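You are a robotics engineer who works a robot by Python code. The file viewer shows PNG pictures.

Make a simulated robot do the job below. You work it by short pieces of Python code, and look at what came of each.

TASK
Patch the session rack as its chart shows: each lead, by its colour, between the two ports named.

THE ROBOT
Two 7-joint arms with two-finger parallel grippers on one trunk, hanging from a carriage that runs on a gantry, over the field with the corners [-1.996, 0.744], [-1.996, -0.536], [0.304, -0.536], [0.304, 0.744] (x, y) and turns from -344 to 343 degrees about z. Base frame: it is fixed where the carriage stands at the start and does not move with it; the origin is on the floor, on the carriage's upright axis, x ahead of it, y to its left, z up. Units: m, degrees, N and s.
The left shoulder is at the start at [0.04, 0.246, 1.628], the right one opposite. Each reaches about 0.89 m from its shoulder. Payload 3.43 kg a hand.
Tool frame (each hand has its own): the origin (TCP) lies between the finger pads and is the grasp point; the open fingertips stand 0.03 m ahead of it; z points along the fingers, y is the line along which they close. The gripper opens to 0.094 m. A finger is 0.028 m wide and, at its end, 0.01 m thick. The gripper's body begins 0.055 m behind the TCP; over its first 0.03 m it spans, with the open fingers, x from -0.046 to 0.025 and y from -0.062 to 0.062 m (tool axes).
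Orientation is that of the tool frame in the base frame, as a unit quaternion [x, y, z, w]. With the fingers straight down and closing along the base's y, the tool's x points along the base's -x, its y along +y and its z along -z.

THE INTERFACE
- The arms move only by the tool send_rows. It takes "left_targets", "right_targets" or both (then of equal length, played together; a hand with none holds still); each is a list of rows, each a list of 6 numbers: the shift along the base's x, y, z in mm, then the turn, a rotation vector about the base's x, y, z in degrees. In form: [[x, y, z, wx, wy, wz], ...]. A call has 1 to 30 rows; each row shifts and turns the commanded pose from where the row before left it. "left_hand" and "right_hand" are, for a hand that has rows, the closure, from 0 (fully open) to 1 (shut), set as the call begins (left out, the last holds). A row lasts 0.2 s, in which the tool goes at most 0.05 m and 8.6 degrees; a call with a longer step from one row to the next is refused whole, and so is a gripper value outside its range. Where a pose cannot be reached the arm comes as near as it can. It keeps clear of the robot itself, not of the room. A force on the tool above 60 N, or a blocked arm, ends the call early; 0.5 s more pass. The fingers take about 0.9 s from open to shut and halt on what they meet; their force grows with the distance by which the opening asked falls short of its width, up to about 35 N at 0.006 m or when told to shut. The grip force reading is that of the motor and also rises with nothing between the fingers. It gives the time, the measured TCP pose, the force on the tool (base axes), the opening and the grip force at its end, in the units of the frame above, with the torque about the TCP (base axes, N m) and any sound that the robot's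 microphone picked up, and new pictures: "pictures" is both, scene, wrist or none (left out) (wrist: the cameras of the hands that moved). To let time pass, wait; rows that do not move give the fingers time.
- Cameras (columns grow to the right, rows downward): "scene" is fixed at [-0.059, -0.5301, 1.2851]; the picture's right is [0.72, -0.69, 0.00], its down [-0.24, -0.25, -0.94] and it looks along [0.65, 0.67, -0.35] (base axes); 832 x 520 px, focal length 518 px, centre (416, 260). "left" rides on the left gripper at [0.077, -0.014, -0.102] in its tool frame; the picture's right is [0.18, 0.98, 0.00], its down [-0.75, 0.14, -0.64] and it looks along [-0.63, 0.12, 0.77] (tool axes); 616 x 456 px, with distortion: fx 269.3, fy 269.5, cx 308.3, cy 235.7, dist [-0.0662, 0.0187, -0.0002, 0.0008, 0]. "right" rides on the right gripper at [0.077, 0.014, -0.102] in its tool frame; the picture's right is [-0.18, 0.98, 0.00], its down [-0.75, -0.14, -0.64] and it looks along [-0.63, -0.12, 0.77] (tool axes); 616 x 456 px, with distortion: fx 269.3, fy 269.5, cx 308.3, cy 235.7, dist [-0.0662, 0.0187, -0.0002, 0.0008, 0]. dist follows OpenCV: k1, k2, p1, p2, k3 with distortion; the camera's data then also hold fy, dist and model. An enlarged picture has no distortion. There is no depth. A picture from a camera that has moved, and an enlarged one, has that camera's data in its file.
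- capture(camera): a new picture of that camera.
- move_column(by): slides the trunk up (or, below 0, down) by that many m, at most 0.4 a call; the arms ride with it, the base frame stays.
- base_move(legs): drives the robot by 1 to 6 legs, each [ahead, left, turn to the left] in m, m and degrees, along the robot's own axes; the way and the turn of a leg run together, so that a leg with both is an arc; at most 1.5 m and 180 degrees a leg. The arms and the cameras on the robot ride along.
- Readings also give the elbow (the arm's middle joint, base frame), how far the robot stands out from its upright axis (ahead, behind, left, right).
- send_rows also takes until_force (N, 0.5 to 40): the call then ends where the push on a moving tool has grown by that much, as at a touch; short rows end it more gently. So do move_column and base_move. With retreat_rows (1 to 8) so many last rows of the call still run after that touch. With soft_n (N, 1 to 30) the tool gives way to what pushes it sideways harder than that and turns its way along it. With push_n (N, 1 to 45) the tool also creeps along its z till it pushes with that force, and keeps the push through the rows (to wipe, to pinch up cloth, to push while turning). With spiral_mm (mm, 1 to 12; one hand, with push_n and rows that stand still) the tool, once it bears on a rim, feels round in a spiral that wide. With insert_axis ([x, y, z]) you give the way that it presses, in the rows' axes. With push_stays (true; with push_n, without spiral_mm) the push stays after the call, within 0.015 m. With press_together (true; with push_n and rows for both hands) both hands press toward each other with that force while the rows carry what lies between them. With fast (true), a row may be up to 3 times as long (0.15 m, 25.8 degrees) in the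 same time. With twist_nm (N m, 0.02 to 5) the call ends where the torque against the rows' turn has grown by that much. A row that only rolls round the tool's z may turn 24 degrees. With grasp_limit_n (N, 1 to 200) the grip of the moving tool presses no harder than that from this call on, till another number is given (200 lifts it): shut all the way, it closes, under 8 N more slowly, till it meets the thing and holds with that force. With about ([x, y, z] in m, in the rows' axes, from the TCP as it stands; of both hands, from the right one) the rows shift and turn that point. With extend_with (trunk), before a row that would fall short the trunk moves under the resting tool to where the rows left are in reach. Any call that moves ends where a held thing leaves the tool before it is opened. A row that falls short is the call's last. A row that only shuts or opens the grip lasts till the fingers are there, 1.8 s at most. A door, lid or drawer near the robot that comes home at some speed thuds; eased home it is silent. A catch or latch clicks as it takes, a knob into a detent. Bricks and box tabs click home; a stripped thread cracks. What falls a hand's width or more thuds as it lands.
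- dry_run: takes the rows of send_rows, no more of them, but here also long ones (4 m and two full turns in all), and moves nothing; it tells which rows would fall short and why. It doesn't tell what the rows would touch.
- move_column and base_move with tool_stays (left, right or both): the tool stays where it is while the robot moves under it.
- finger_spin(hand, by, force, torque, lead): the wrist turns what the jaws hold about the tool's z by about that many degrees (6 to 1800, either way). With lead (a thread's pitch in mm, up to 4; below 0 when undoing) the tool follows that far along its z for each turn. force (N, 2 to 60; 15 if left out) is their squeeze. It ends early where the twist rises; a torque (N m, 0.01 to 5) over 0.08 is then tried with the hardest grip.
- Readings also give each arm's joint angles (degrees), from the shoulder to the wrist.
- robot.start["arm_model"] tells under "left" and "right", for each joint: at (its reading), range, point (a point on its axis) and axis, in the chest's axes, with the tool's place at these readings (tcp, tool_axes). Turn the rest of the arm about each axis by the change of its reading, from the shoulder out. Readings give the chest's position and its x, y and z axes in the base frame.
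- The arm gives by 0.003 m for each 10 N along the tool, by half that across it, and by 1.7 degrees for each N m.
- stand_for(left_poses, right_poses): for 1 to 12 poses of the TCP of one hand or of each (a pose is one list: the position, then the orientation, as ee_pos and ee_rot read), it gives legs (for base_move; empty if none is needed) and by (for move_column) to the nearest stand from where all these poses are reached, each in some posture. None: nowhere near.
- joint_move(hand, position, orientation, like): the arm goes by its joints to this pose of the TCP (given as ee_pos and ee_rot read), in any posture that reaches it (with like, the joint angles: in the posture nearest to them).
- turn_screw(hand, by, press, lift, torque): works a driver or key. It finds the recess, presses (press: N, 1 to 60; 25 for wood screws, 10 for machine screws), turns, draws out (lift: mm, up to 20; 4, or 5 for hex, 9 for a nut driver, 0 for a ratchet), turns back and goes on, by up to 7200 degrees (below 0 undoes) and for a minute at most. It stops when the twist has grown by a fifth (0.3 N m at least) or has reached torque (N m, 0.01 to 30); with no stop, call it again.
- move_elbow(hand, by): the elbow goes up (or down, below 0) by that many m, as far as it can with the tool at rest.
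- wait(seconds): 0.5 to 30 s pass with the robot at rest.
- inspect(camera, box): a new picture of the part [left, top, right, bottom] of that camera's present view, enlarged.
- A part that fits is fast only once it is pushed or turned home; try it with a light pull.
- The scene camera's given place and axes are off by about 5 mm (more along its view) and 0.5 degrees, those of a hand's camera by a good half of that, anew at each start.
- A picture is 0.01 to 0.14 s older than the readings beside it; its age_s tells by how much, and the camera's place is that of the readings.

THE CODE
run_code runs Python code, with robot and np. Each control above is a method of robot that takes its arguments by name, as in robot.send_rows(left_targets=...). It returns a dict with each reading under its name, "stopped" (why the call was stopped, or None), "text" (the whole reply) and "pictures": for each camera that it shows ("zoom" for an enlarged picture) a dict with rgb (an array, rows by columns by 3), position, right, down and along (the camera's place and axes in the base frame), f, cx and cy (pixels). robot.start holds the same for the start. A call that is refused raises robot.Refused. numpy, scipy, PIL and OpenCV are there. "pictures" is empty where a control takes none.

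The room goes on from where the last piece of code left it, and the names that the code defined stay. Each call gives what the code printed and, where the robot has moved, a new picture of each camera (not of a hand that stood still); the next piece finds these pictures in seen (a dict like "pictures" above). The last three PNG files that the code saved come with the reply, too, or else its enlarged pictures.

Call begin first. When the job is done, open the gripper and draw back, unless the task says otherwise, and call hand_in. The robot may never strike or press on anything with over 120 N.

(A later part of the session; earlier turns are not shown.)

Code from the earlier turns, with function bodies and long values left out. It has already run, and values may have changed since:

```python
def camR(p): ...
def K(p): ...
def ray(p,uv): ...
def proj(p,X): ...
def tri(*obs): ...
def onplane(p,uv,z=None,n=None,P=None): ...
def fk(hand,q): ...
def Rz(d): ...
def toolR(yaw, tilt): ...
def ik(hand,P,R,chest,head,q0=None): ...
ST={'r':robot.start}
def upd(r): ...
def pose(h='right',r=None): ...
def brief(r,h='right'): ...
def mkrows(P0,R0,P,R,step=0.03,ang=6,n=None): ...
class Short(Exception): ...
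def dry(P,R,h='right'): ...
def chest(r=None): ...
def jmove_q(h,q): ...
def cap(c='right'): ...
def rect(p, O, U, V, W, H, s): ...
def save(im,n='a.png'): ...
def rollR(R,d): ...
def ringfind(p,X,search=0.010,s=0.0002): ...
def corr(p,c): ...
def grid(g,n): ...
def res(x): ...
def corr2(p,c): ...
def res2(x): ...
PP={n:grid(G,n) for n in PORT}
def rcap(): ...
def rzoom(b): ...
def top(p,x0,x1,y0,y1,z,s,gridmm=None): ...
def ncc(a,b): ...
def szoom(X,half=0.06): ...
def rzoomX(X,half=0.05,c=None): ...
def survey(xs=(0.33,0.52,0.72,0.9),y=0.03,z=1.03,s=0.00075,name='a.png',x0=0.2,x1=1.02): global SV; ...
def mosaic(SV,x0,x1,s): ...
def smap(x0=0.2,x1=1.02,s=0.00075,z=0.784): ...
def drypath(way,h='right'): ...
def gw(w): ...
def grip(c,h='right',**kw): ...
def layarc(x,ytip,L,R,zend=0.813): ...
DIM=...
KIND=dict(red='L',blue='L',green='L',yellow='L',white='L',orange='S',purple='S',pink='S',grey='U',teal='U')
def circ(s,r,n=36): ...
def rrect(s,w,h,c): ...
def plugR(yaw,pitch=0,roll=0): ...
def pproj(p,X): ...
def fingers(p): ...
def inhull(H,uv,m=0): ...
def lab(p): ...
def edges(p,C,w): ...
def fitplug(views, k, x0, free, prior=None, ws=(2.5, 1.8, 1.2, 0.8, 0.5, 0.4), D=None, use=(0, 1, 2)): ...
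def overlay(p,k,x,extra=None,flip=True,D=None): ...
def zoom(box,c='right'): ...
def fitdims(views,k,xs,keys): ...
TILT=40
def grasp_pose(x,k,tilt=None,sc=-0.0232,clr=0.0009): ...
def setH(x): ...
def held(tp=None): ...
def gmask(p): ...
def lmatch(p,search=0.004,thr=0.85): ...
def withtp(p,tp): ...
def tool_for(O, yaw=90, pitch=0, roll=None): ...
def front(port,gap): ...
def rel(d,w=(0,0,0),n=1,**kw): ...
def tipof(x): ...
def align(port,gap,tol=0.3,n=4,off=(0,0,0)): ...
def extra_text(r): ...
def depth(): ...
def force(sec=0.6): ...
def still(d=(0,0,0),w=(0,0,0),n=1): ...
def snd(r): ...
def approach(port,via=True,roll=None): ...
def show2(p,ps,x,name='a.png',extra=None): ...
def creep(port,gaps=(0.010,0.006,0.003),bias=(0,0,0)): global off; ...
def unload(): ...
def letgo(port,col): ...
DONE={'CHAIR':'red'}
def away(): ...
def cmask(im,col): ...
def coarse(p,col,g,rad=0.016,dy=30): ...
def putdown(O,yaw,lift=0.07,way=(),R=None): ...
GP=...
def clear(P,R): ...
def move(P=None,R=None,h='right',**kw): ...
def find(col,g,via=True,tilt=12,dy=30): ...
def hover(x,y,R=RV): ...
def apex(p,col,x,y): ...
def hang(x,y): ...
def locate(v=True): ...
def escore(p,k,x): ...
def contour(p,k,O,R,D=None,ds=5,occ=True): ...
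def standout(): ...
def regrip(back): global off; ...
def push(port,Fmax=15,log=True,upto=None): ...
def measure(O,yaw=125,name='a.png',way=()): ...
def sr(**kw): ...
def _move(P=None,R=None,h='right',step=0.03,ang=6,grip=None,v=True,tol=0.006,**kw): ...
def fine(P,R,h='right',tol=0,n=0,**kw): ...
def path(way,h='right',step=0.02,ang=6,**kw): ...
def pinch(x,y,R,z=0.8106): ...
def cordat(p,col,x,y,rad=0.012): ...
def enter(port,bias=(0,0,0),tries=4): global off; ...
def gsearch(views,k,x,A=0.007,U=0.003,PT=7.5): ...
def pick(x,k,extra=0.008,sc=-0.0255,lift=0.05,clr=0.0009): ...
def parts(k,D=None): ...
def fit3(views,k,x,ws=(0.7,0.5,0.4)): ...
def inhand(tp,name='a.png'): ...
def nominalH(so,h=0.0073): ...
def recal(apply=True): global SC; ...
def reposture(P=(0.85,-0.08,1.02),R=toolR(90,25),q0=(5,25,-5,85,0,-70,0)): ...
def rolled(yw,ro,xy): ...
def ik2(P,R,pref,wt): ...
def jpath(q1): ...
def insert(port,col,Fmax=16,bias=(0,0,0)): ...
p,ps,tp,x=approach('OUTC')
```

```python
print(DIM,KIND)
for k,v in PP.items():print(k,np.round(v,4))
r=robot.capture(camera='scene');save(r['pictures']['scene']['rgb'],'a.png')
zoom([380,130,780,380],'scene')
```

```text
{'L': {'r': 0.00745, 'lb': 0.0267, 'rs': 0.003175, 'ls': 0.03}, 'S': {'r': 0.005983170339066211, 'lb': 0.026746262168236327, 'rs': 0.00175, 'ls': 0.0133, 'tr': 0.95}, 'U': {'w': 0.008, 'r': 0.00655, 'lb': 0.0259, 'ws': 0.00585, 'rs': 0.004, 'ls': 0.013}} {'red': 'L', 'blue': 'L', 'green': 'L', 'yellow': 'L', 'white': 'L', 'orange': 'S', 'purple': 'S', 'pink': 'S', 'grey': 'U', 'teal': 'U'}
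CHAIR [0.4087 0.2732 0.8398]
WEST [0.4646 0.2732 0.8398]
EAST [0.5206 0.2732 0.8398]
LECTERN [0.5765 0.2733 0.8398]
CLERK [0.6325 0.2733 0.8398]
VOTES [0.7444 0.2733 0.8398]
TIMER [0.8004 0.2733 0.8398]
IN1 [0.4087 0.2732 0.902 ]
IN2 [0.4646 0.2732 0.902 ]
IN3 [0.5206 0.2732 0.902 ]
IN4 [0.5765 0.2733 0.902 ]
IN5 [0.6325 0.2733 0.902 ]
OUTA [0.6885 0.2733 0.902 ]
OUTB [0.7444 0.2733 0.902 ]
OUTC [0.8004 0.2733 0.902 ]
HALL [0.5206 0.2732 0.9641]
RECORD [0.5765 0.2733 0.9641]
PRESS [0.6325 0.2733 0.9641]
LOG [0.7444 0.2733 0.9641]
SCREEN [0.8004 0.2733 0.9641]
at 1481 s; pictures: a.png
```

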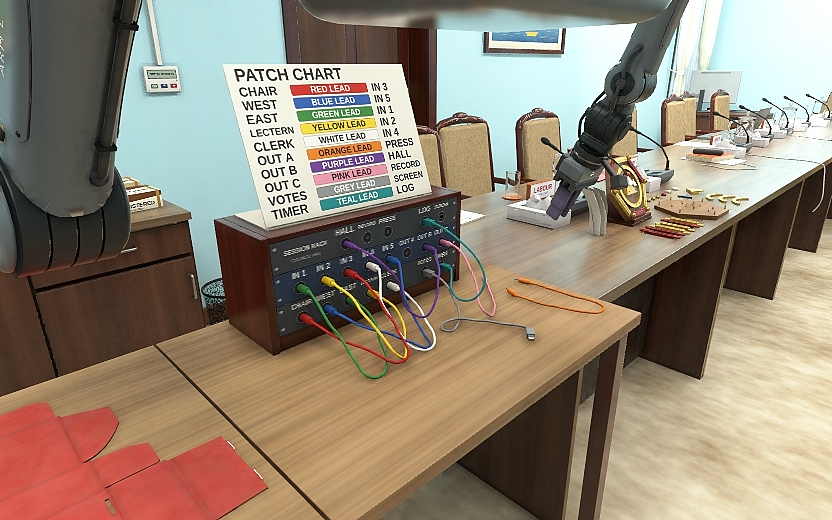

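```python
print(TILT,DONE);print(GP.round(3))
x=find('orange',[0.903,0.135,62]);print(x)
```

```text
40 {'CHAIR': 'red', 'CLERK': 'white', 'LECTERN': 'yellow', 'IN4': 'white', 'EAST': 'green', 'WEST': 'blue', 'IN5': 'blue', 'IN2': 'yellow', 'IN3': 'red', 'IN1': 'green', 'TIMER': 'teal', 'VOTES': 'grey', 'HALL': 'purple', 'OUTB': 'purple', 'LOG': 'teal', 'OUTC': 'pink'}
[[-0.046 -0.062 -0.085]
 [-0.046 -0.062 -0.055]
 [-0.046  0.    -0.085]
 [-0.046  0.    -0.055]
 [-0.046  0.062 -0.085]
 [-0.046  0.062 -0.055]
 [ 0.025 -0.062 -0.085]
 [ 0.025 -0.062 -0.055]
 [ 0.025  0.    -0.085]
 [ 0.025  0.    -0.055]
 [ 0.025  0.062 -0.085]
 [ 0.025  0.062 -0.055]
 [ 0.055  0.    -0.11 ]
 [ 0.055  0.    -0.17 ]
 [ 0.055  0.    -0.24 ]
 [ 0.046  0.03  -0.11 ]
 [ 0.046  0.03  -0.17 ]
 [ 0.046  0.03  -0.24 ]
 [ 0.023  0.05  -0.11 ]
 [ 0.023  0.05  -0.17 ]
 [ 0.023  0.05  -0.24 ]
 [-0.008  0.054 -0.11 ]
 [-0.008  0.054 -0.17 ]
 [-0.008  0.054 -0.24 ]
 [-0.036  0.042 -0.11 ]
 [-0.036  0.042 -0.17 ]
 [-0.036  0.042 -0.24 ]
 [-0.053  0.016 -0.11 ]
 [-0.053  0.016 -0.17 ]
 [-0.053  0.016 -0.24 ]
 [-0.053 -0.015 -0.11 ]
 [-0.053 -0.015 -0.17 ]
 [-0.053 -0.015 -0.24 ]
 [-0.036 -0.041 -0.11 ]
 [-0.036 -0.041 -0.17 ]
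 [-0.036 -0.041 -0.24 ]
 [-0.008 -0.054 -0.11 ]
 [-0.008 -0.054 -0.17 ]
 [-0.008 -0.054 -0.24 ]
 [ 0.023 -0.05  -0.11 ]
 [ 0.023 -0.05  -0.17 ]
 [ 0.023 -0.05  -0.24 ]
 [ 0.046 -0.03  -0.11 ]
 [ 0.046 -0.03  -0.17 ]
 [ 0.046 -0.03  -0.24 ]
 [ 0.055 -0.    -0.11 ]
 [ 0.055 -0.    -0.17 ]
 [ 0.055 -0.    -0.24 ]
 [ 0.052 -0.011 -0.127]
 [ 0.052 -0.011 -0.077]
 [ 0.052  0.039 -0.127]
 [ 0.052  0.039 -0.077]
 [ 0.102 -0.011 -0.127]
 [ 0.102 -0.011 -0.077]
 [ 0.102  0.039 -0.127]
 [ 0.102  0.039 -0.077]]
orange coarse [ 0.8965  0.136  65.    ] 0.53 fit [ 0.8973  0.137  64.7042] 0.0
[ 0.8973  0.137   0.7858 64.7042  0.      0.    ]
at 1483 s; pictures: scene, right, a.png
```

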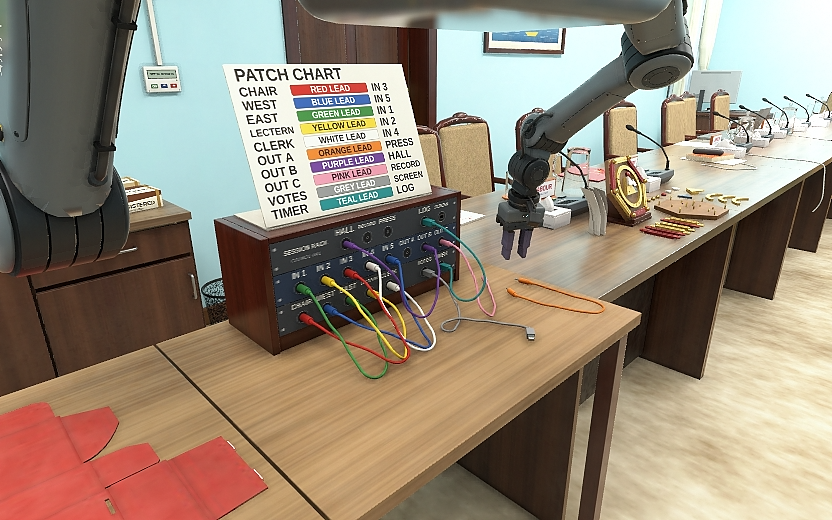

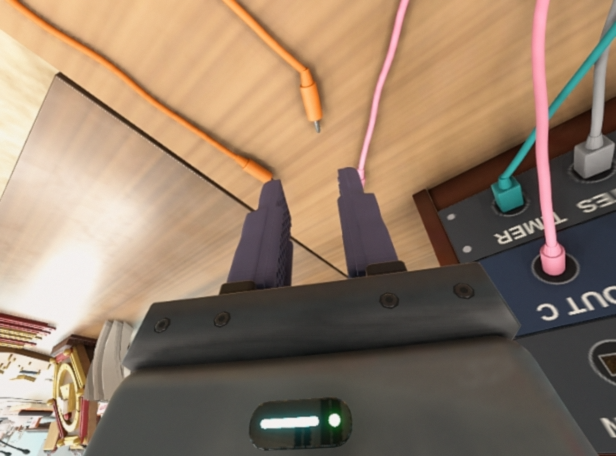

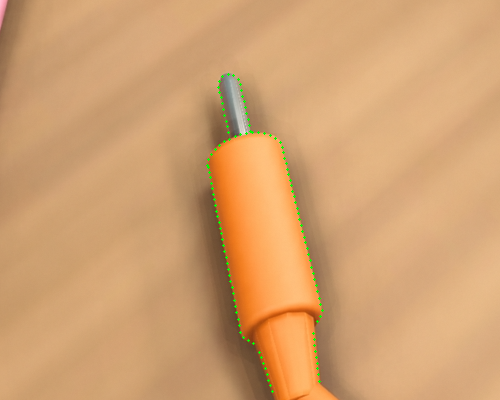

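```python
pick(x,'S',sc=-0.0255,lift=0.06,clr=0.0005,extra=0.007)
way=[tool_for([0.86,0.08,0.93],80),tool_for([0.76,0.04,0.96],100),tool_for([0.67,0.08,0.95],115)]
print(drypath(way+[tool_for([0.665,0.13,0.93],120),tool_for(front('OUTA',0.045)),tool_for(front('OUTA',-0.013))]))
```

```text
refit d [0.8 0.5 0. ] 0.3 0.06
off [-0.6 -0.4 -0.4] w 0.0106 35.3
8 every row is in reach
True
at 1491 s; pictures: scene, right, 1973_zoom.png
```

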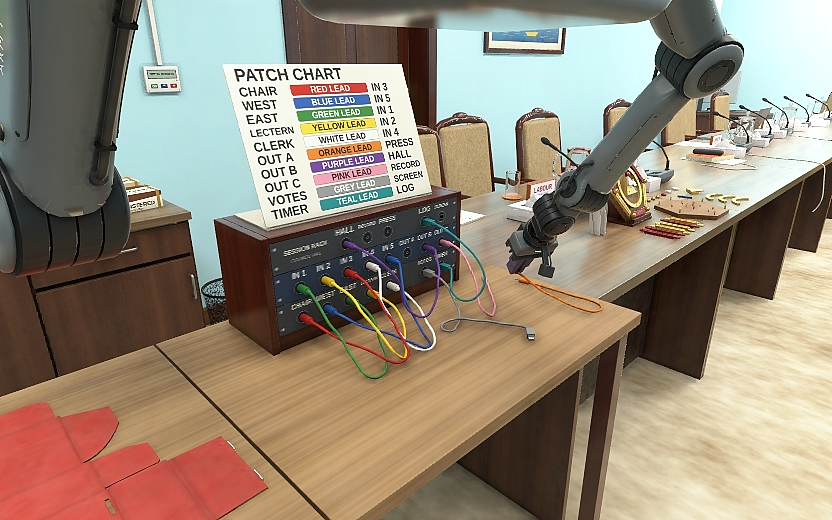

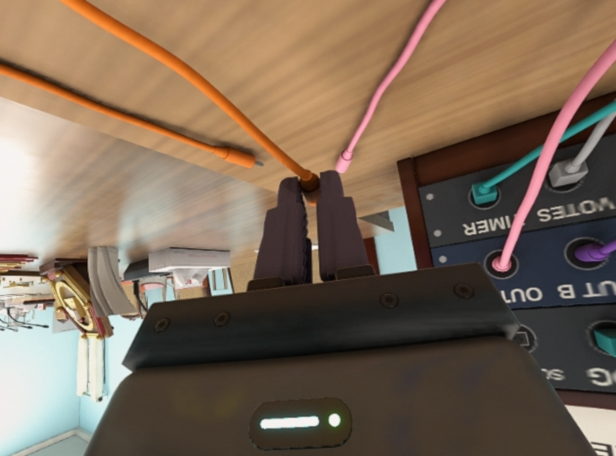

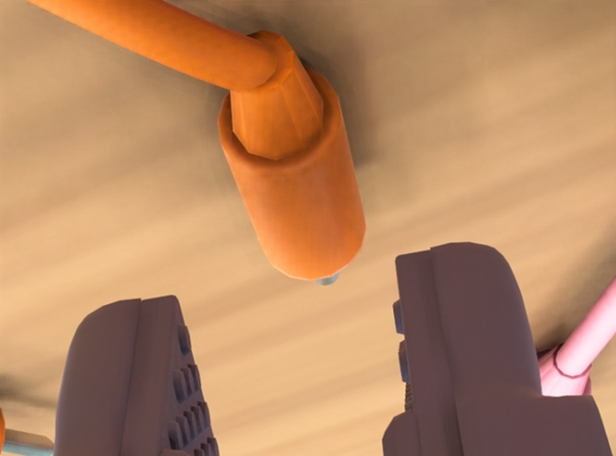

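```python
way=[tool_for([0.88,0.10,0.96],80),tool_for([0.77,0.07,0.98],100),tool_for([0.68,0.10,0.97],115)]
x=measure([0.668,0.135,0.935],yaw=120,way=way)
save(smap(x0=0.5,s=0.0007),'b.png')
```

```text
loc [32, 28, 43] [-1.14 -0.11  0.56] [ 0.06  0.04 -0.01] 0.07
inhand score 23.0 0.09 H [23.  -0.3  6.7] [-0.3  0.2 -0. ]
at 1498 s; pictures: scene, right, a.png, b.png
```

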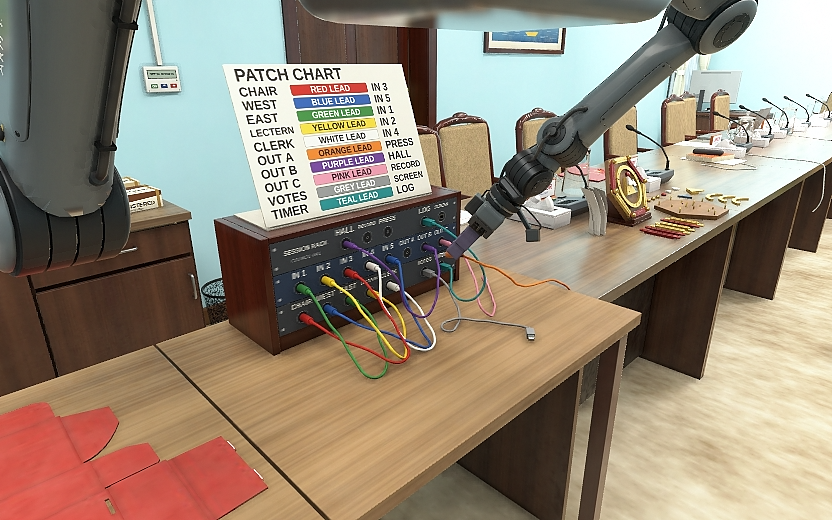

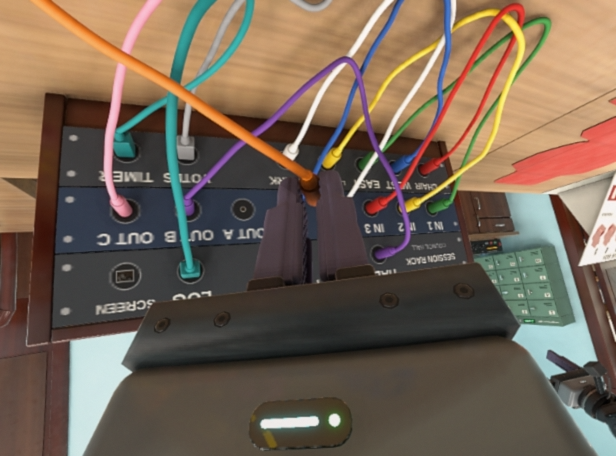

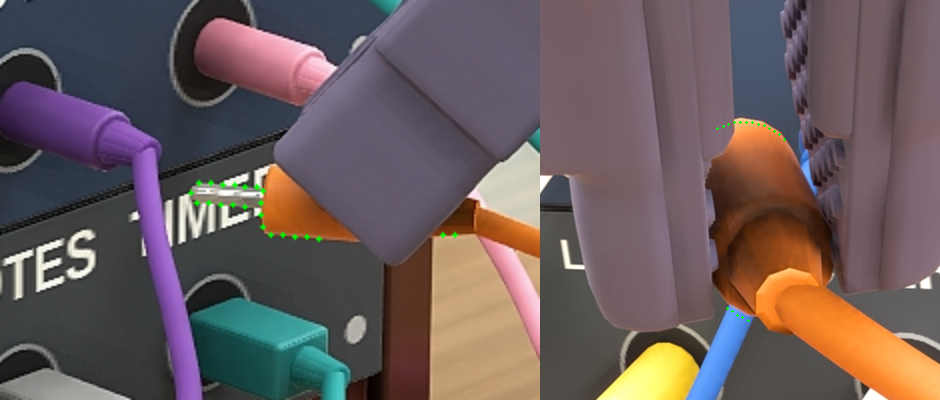

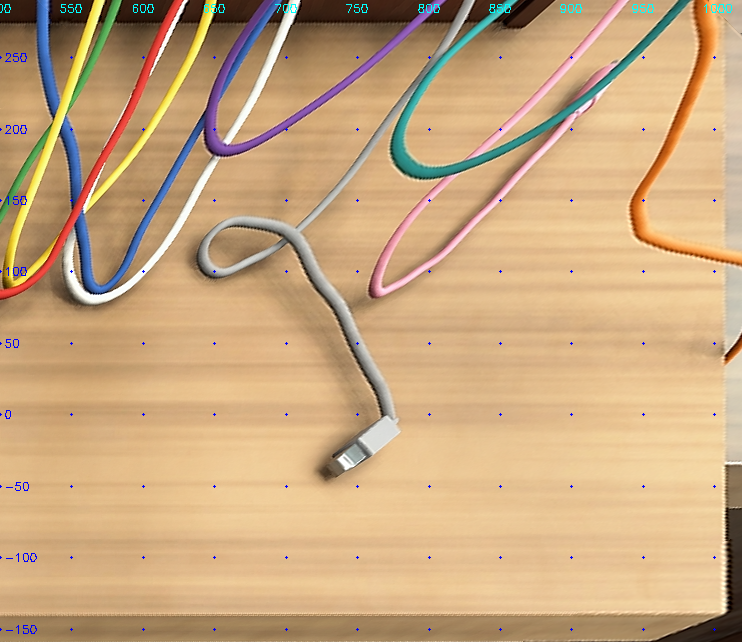

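```python
zoom([490,230,650,330],'scene');print(ST['r']['right_contact_force'])
```

```text
[0.5, 0.2, -0.4]
at 1498 s; pictures: 1991_zoom.png
```

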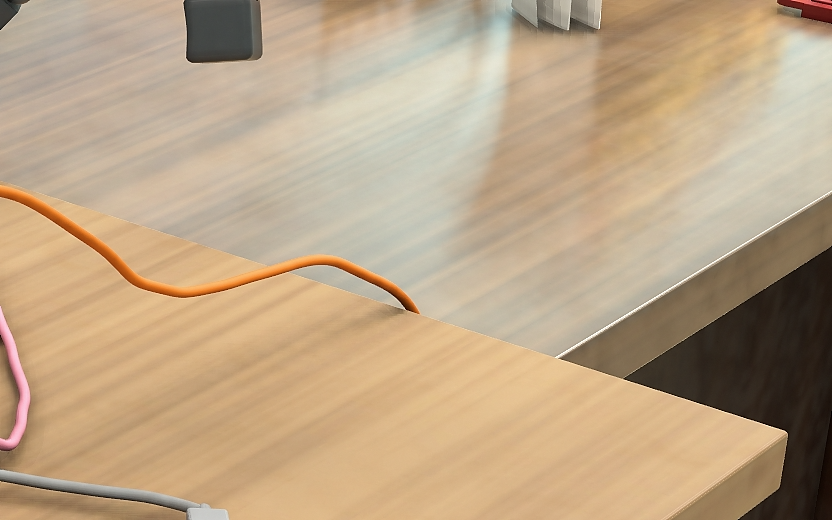

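```python
w1=tool_for([0.66,0.10,1.06],110);w2=tool_for([0.60,0.08,1.06],110)
print(drypath([w1,w2]))
r=move(*w1,step=0.005,until_force=3,v=False);print(r['stopped'],r['right_contact_force'],r['right_joint angles'])
zoom([450,200,650,325],'scene')
```

```text
3 every row is in reach
True
None [-0.4, 0.3, -0.8] [-17.5, 101.0, -44.4, 130.9, 12.9, -20.1, 73.7]
at 1504 s; pictures: scene, right, 1994_zoom.png
```

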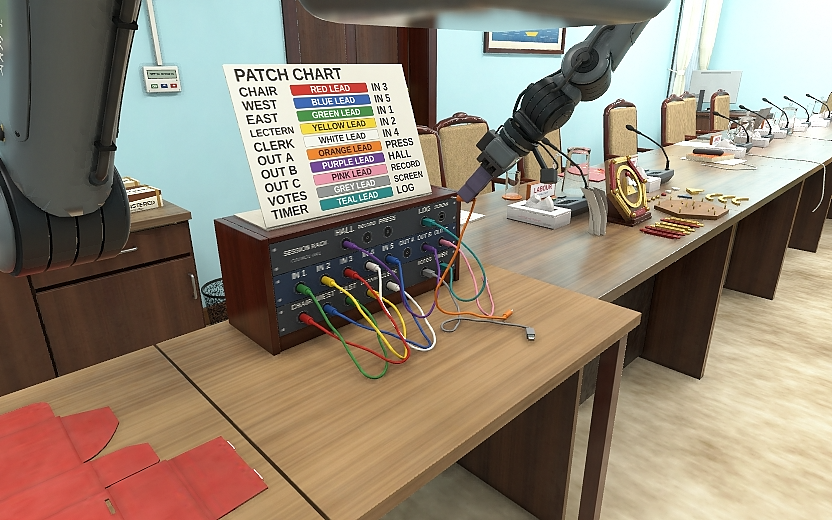

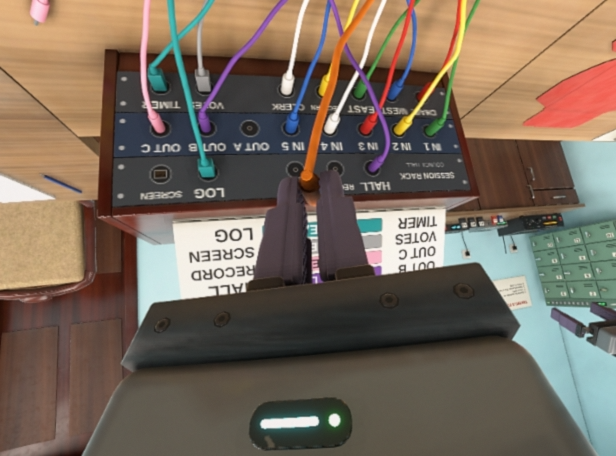

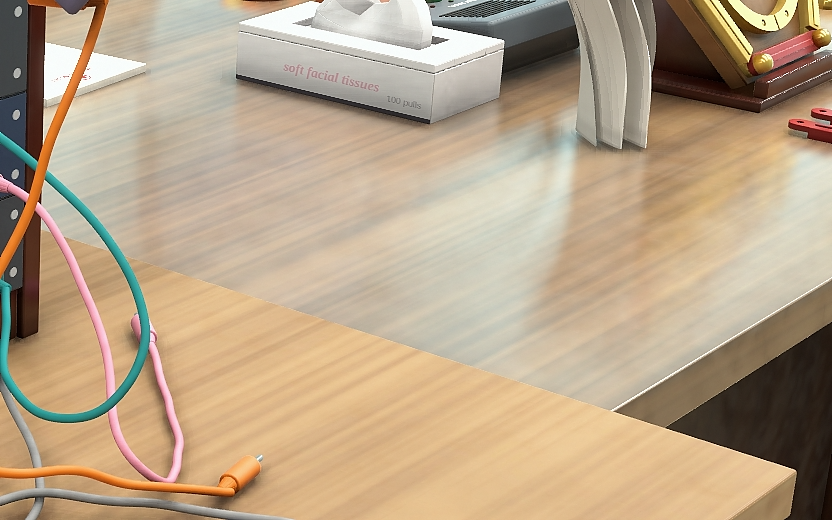

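```python
save(smap(x0=0.5,s=0.0007),'b.png');zoom([400,180,620,360],'scene')
```

```text
at 1507 s; pictures: b.png
```

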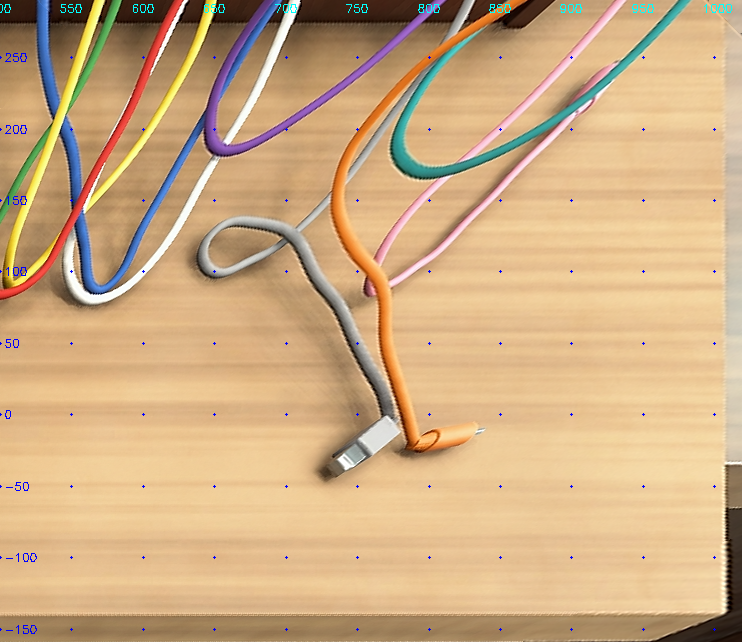

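```python
path([tool_for([0.68,0.17,0.97],100),tool_for(front('OUTA',0.045))],step=0.012,ang=4)
p,ps,tp,x=approach('OUTA',via=False);show2(p,ps,x,'a.png',[PP['OUTA']])
save(smap(x0=0.5,s=0.0007),'b.png');print(ST['r']['right_joint angles'],ST['r']['right_contact_force'])
```

```text
loc [23, 36, 31] [-0.5  -0.55 -0.83] [ 0.12 -0.06  0.02] 0.07
[2.0, 53.7, -39.3, 91.5, -7.2, -28.3, 64.9] [0.5, -0.1, -0.7]
at 1513 s; pictures: scene, right, a.png, b.png
```

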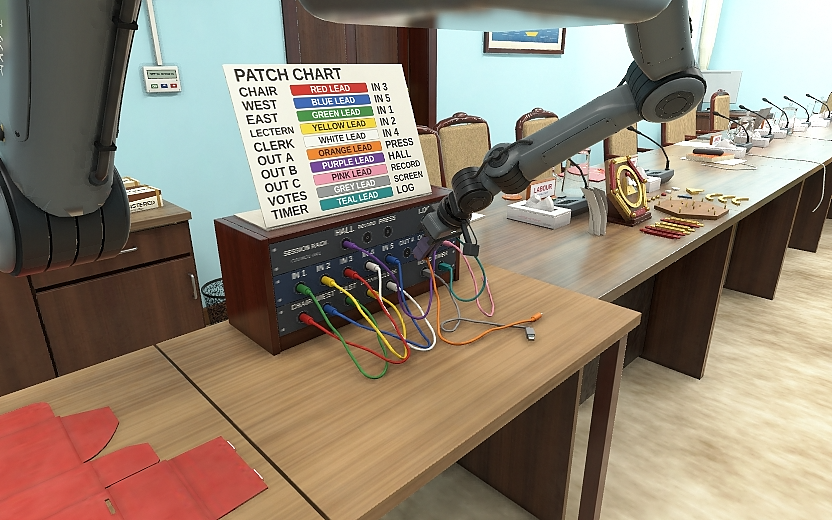

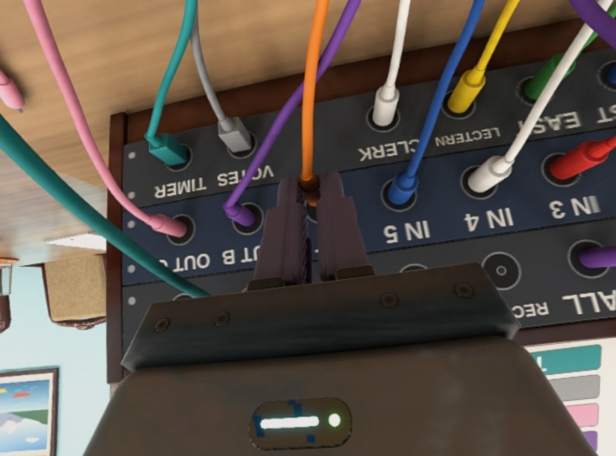

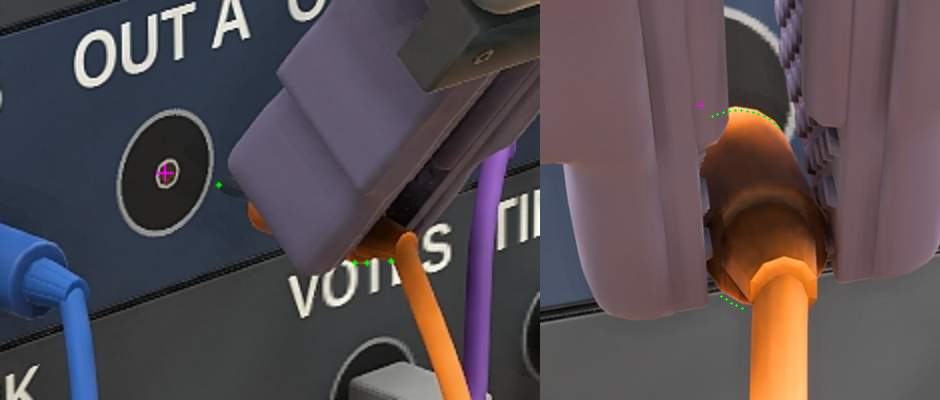

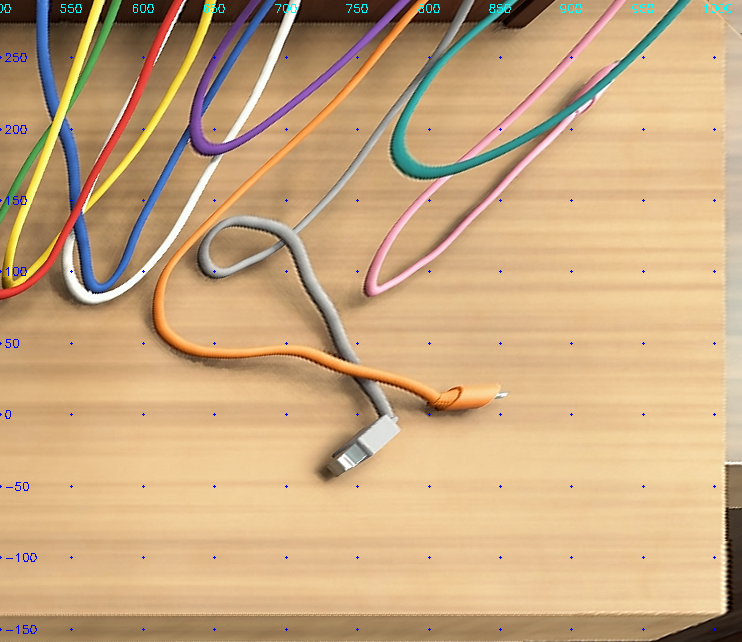

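```python
print(insert('OUTA','orange',bias=(0.25,0,0)))
```

```text
pre [0.24 3.79 0.  ] [89.8 -0.2  0.1]
entry [-0.   2.2  0.3] [ 0.6 -1.9 -0.2]
(6.7, 0, -3, 0) (8.5, -1, -6, 2) (9.2, 0, -10, 2) (10.4, 0, -11, 1) (10.7, -1, -12, 0) (12.9, 0, -10, -2, 'heard: snap') (13.2, 1, -10, 0) (13.2, 1, -13, 0)
orange OUTA seat mm [0.1 0.6 0.1] [89.8  0.5]
True
at 1535 s; pictures: scene, right, c.png
```

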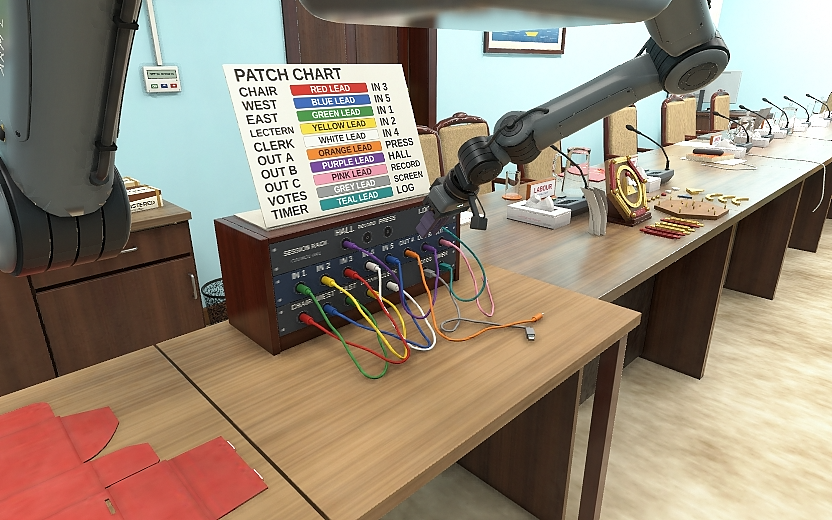

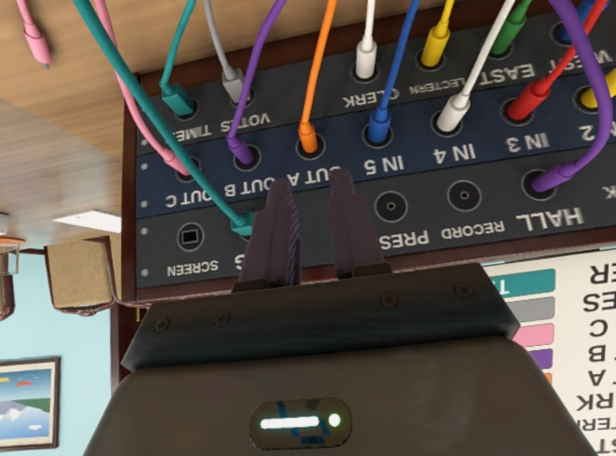

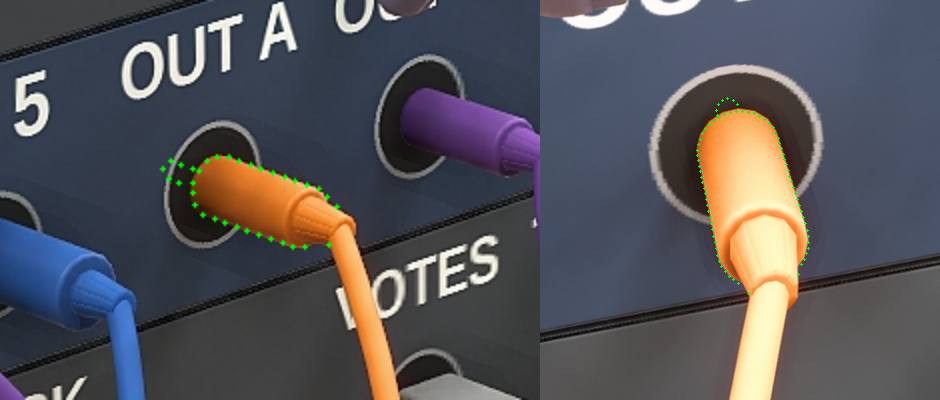

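```python
away();save(smap(x0=0.5,s=0.0007),'b.png');print(ST['r']['right_joint angles'])
g=[0.845,0.017,0.7858,10,0,0];P,R=grasp_pose(np.array(g),'S',None,-0.0255,0.0005)
print(drypath([(np.array([0.84,0.017,0.97]),toolR(10,12)),(np.array([0.84,0.017,0.90]),toolR(10,12)),(P+[0,0,0.06],R),(P,R),(P+[0,0,0.12],R),(np.array([0.72,0.03,1.0]),toolR(70,40))]))
```

```text
[-24.7, 104.9, -47.3, 102.8, 8.2, -2.6, 98.1]
10 every row is in reach
True
at 1538 s; pictures: scene, right, b.png
```

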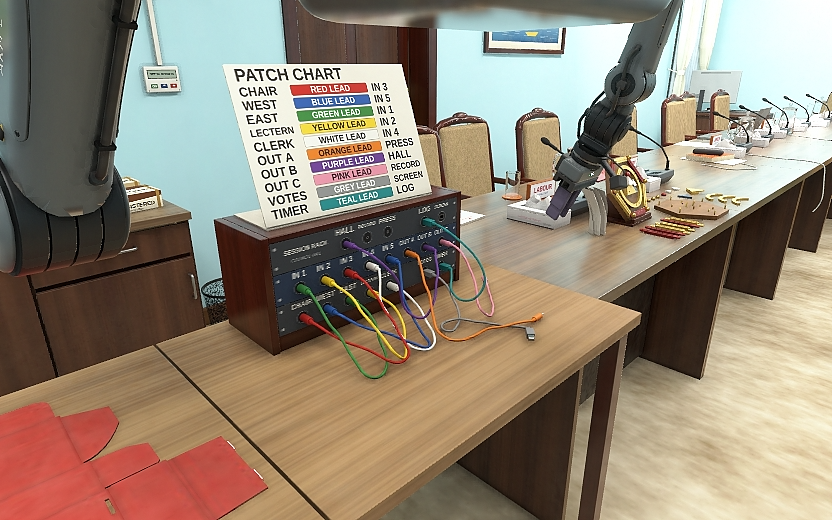

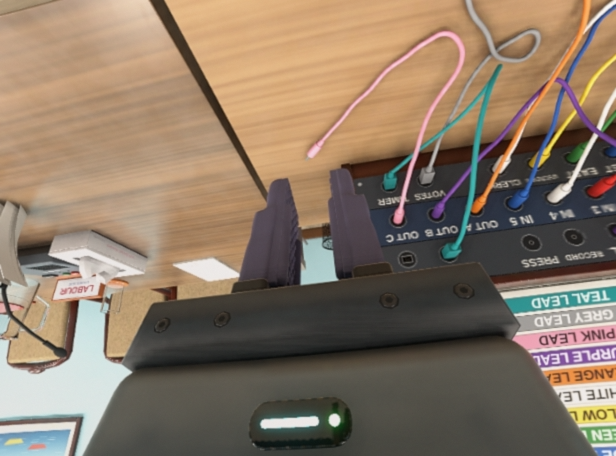

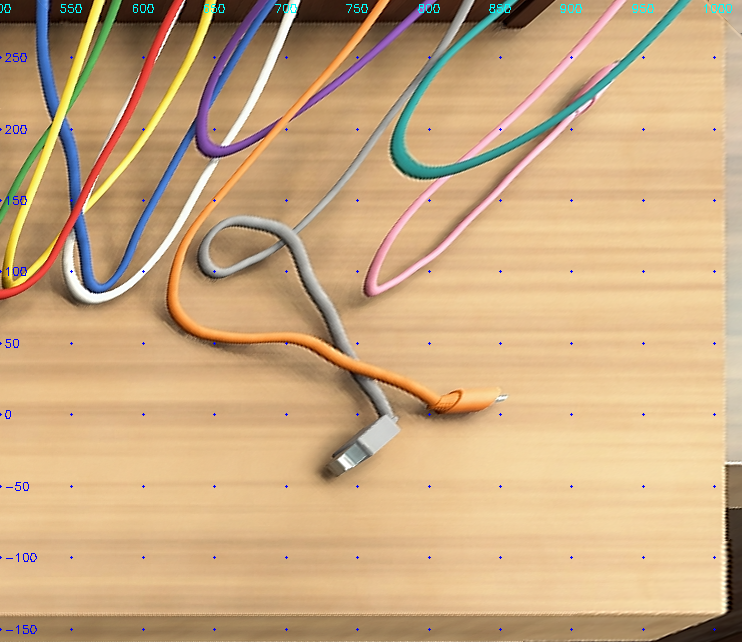

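```python
x=find('orange',[0.841,0.011,8]);print(x,ST['r']['right_joint angles'])
```

```text
orange coarse [0.8345 0.008  2.    ] 0.82 fit [0.8349 0.0084 3.5942] 0.0
[0.8349 0.0084 0.7858 3.5942 0.     0.    ] [-16.3, 60.8, -15.7, 89.9, -51.1, -39.2, 159.1]
at 1543 s; pictures: scene, right, a.png
```

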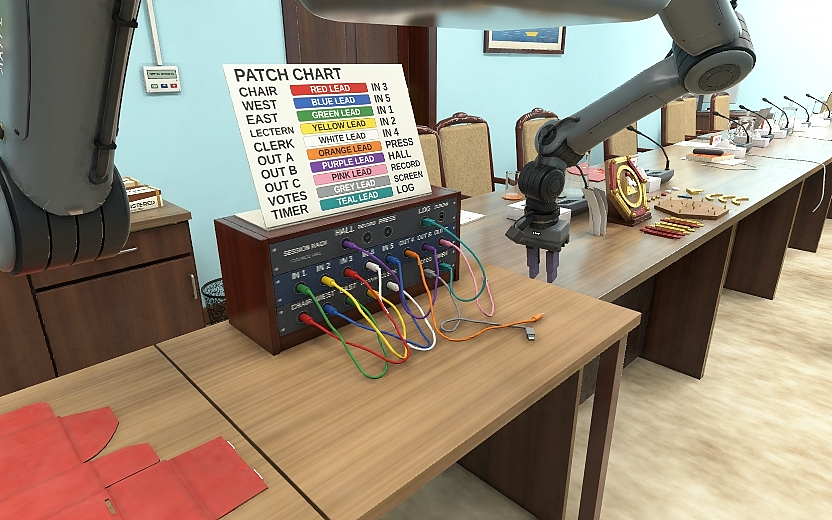

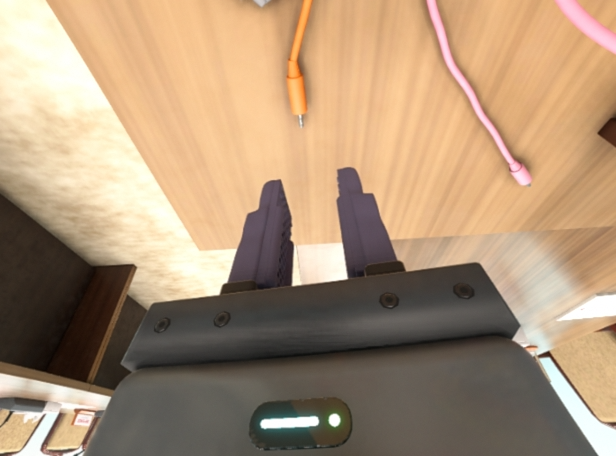

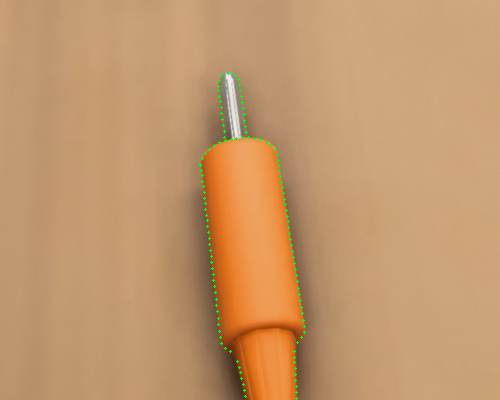

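```python
P,R=grasp_pose(x,'S',None,-0.0255,0.0005)
print([j['range'] for j in robot.start['arm_model']['right']['joints']] if 'joints' in robot.start['arm_model']['right'] else robot.start['arm_model']['right'].keys())
ok=drypath([(P+[0,0,0.06],R),(P,R),(P+[0,0,0.06],R)])
if ok:
    pick(x,'S',sc=-0.0255,lift=0.06,clr=0.0005,extra=0.007);print(ST['r']['right_joint angles'])
```

```text
dict_keys(['at', 'range', 'point', 'axis', 'slides', 'tcp', 'tool_axes'])
3 every row is in reach
refit d [0.7 0.1 0. ] -0.1 0.05
off [-0.4  0.3  0.5] w 0.0107 34.4
[-8.7, 53.4, -40.2, 91.8, -13.1, -75.6, 146.2]
at 1551 s; pictures: scene, right, 2070_zoom.png
```

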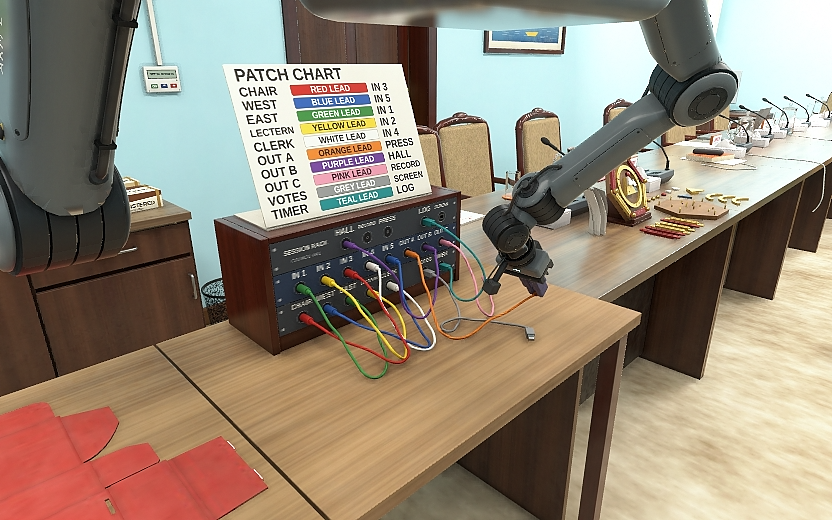

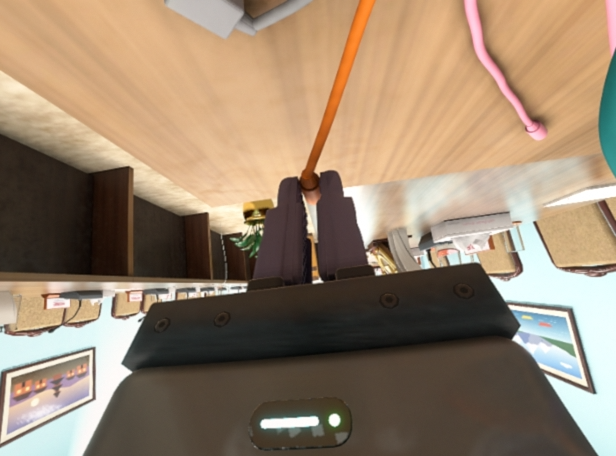

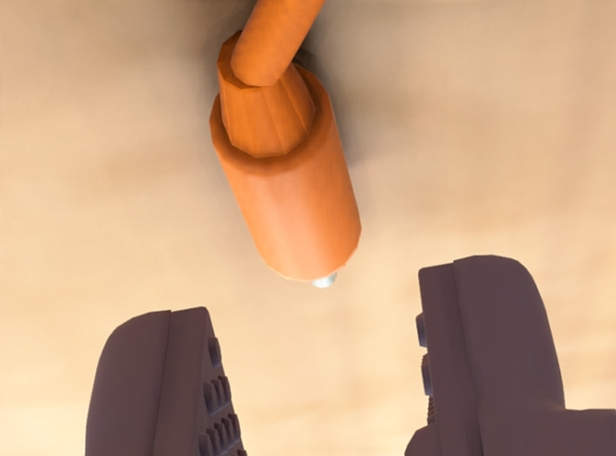

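```python
way=[tool_for([0.81,0.02,0.95],35),tool_for([0.72,0.05,0.99],80),tool_for([0.66,0.10,0.98],110)]
if drypath(way+[tool_for([0.64,0.15,0.97],120),tool_for(front('PRESS',0.045)),tool_for(front('PRESS',-0.013))]):
    x=measure([0.64,0.15,0.97],yaw=120,way=way);print(ST['r']['right_joint angles'])
    save(smap(x0=0.5,s=0.0007),'b.png')
```

```text
8 every row is in reach
loc [45, 28, 53] [0.16 0.01 0.19] [ 0.08 -0.12 -0.25] 0.05
inhand score 23.7 0.02 H [24.2 -0.3  6. ] [-0.3  0.1 -0. ]
[21.9, 79.3, -75.6, 110.6, -1.6, -11.2, 62.4]
at 1558 s; pictures: scene, right, a.png, b.png
```

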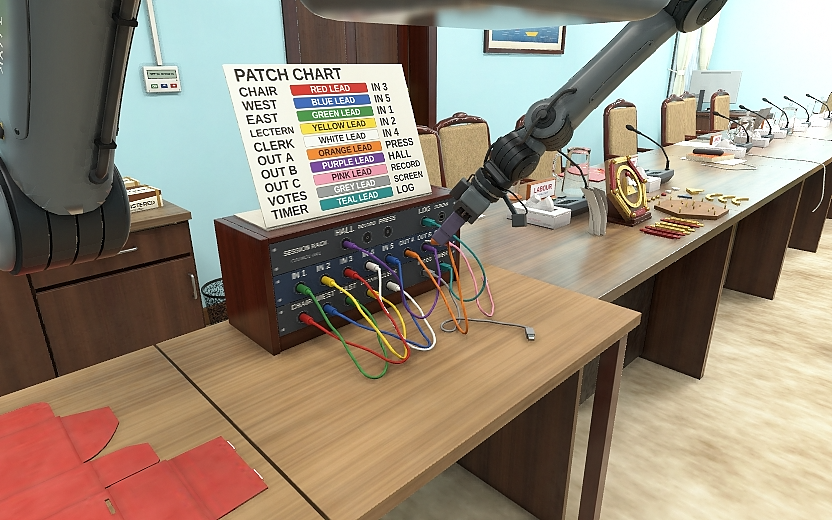

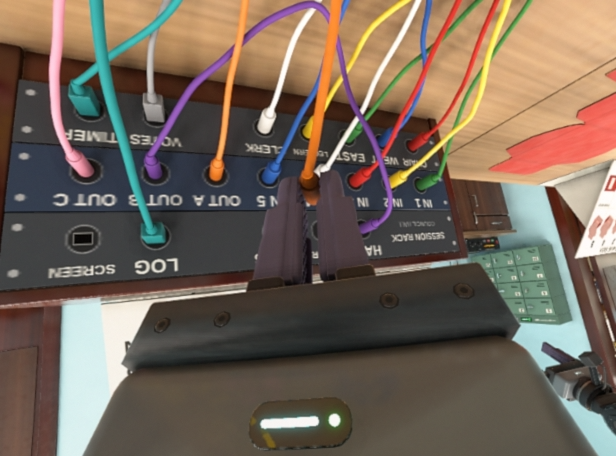

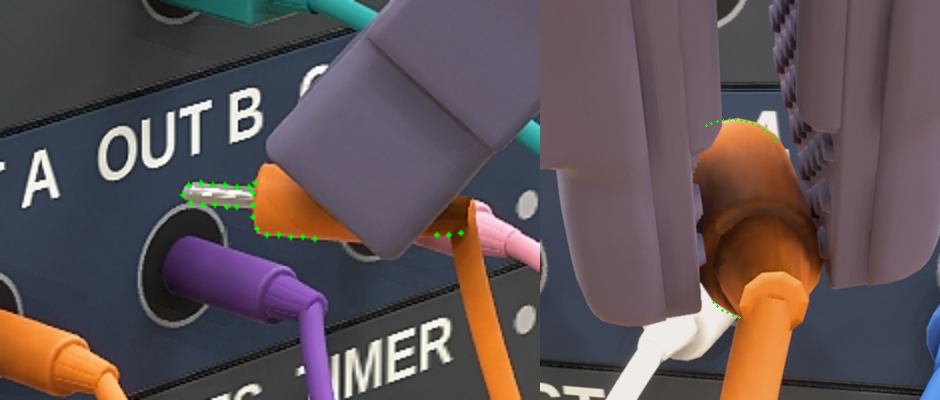

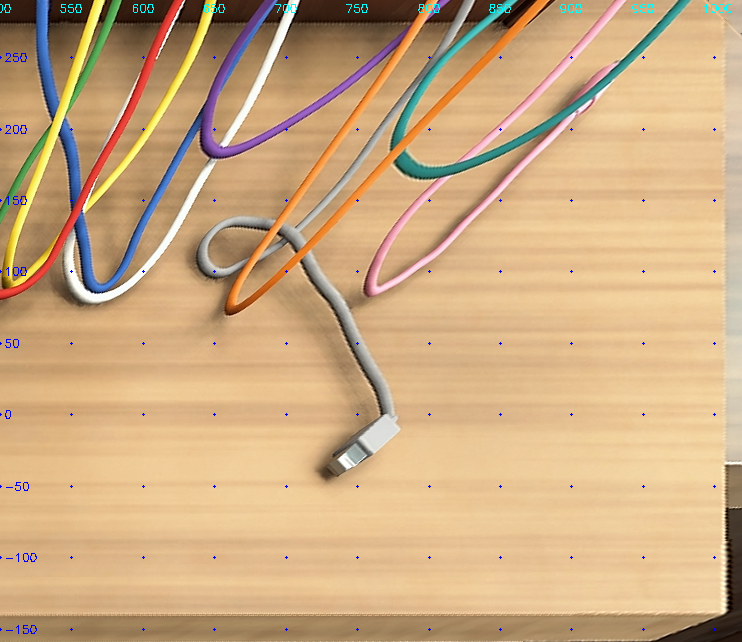

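```python
p,ps,tp,x=approach('PRESS');show2(p,ps,x,'b.png',[PP['PRESS']]);print(ST['r']['right_contact_force'])
```

```text
loc [26, 18, 30] [-0.5  -0.88  0.16] [-0.14  0.02 -0.04] 0.04
[-0.6, -0.1, -0.1]
at 1561 s; pictures: scene, right, b.png
```

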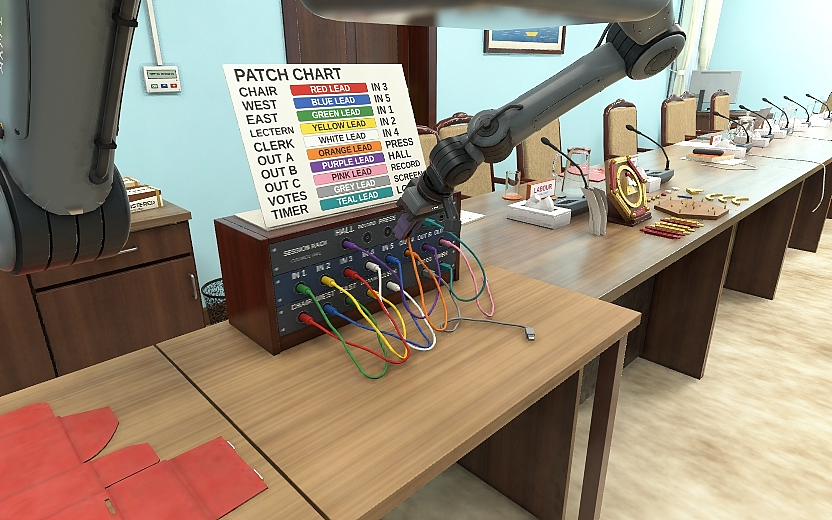

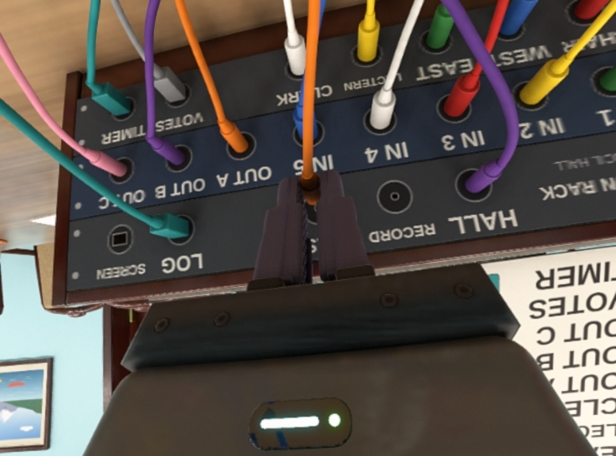

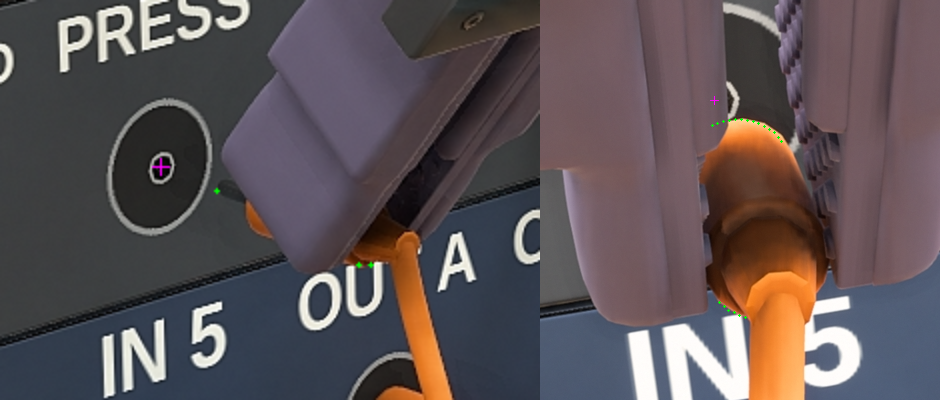

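```python
print(insert('PRESS','orange',bias=(0.2,0,0)))
```

```text
pre [-0.11  2.76  0.11] [89.9 -0.1 -0.3]
entry [-0.3  2.4 -0. ] [-1.8 -0.7  0. ]
(4.1, -1, -3, 1) (7.3, -1, -4, -1) (7.0, 0, -7, 3) (7.5, -1, -8, 2) (9.4, 0, -8, -1) (10.3, 0, -13, 2) (10.6, 0, -11, -2) (13.5, 0, -10, 1, 'heard: snap') (13.8, 0, -12, 1) (13.7, 0, -14, 0)
orange PRESS seat mm [ 0.   0.6 -0.1] [90.1  1.3]
True
at 1584 s; pictures: scene, right, c.png
```

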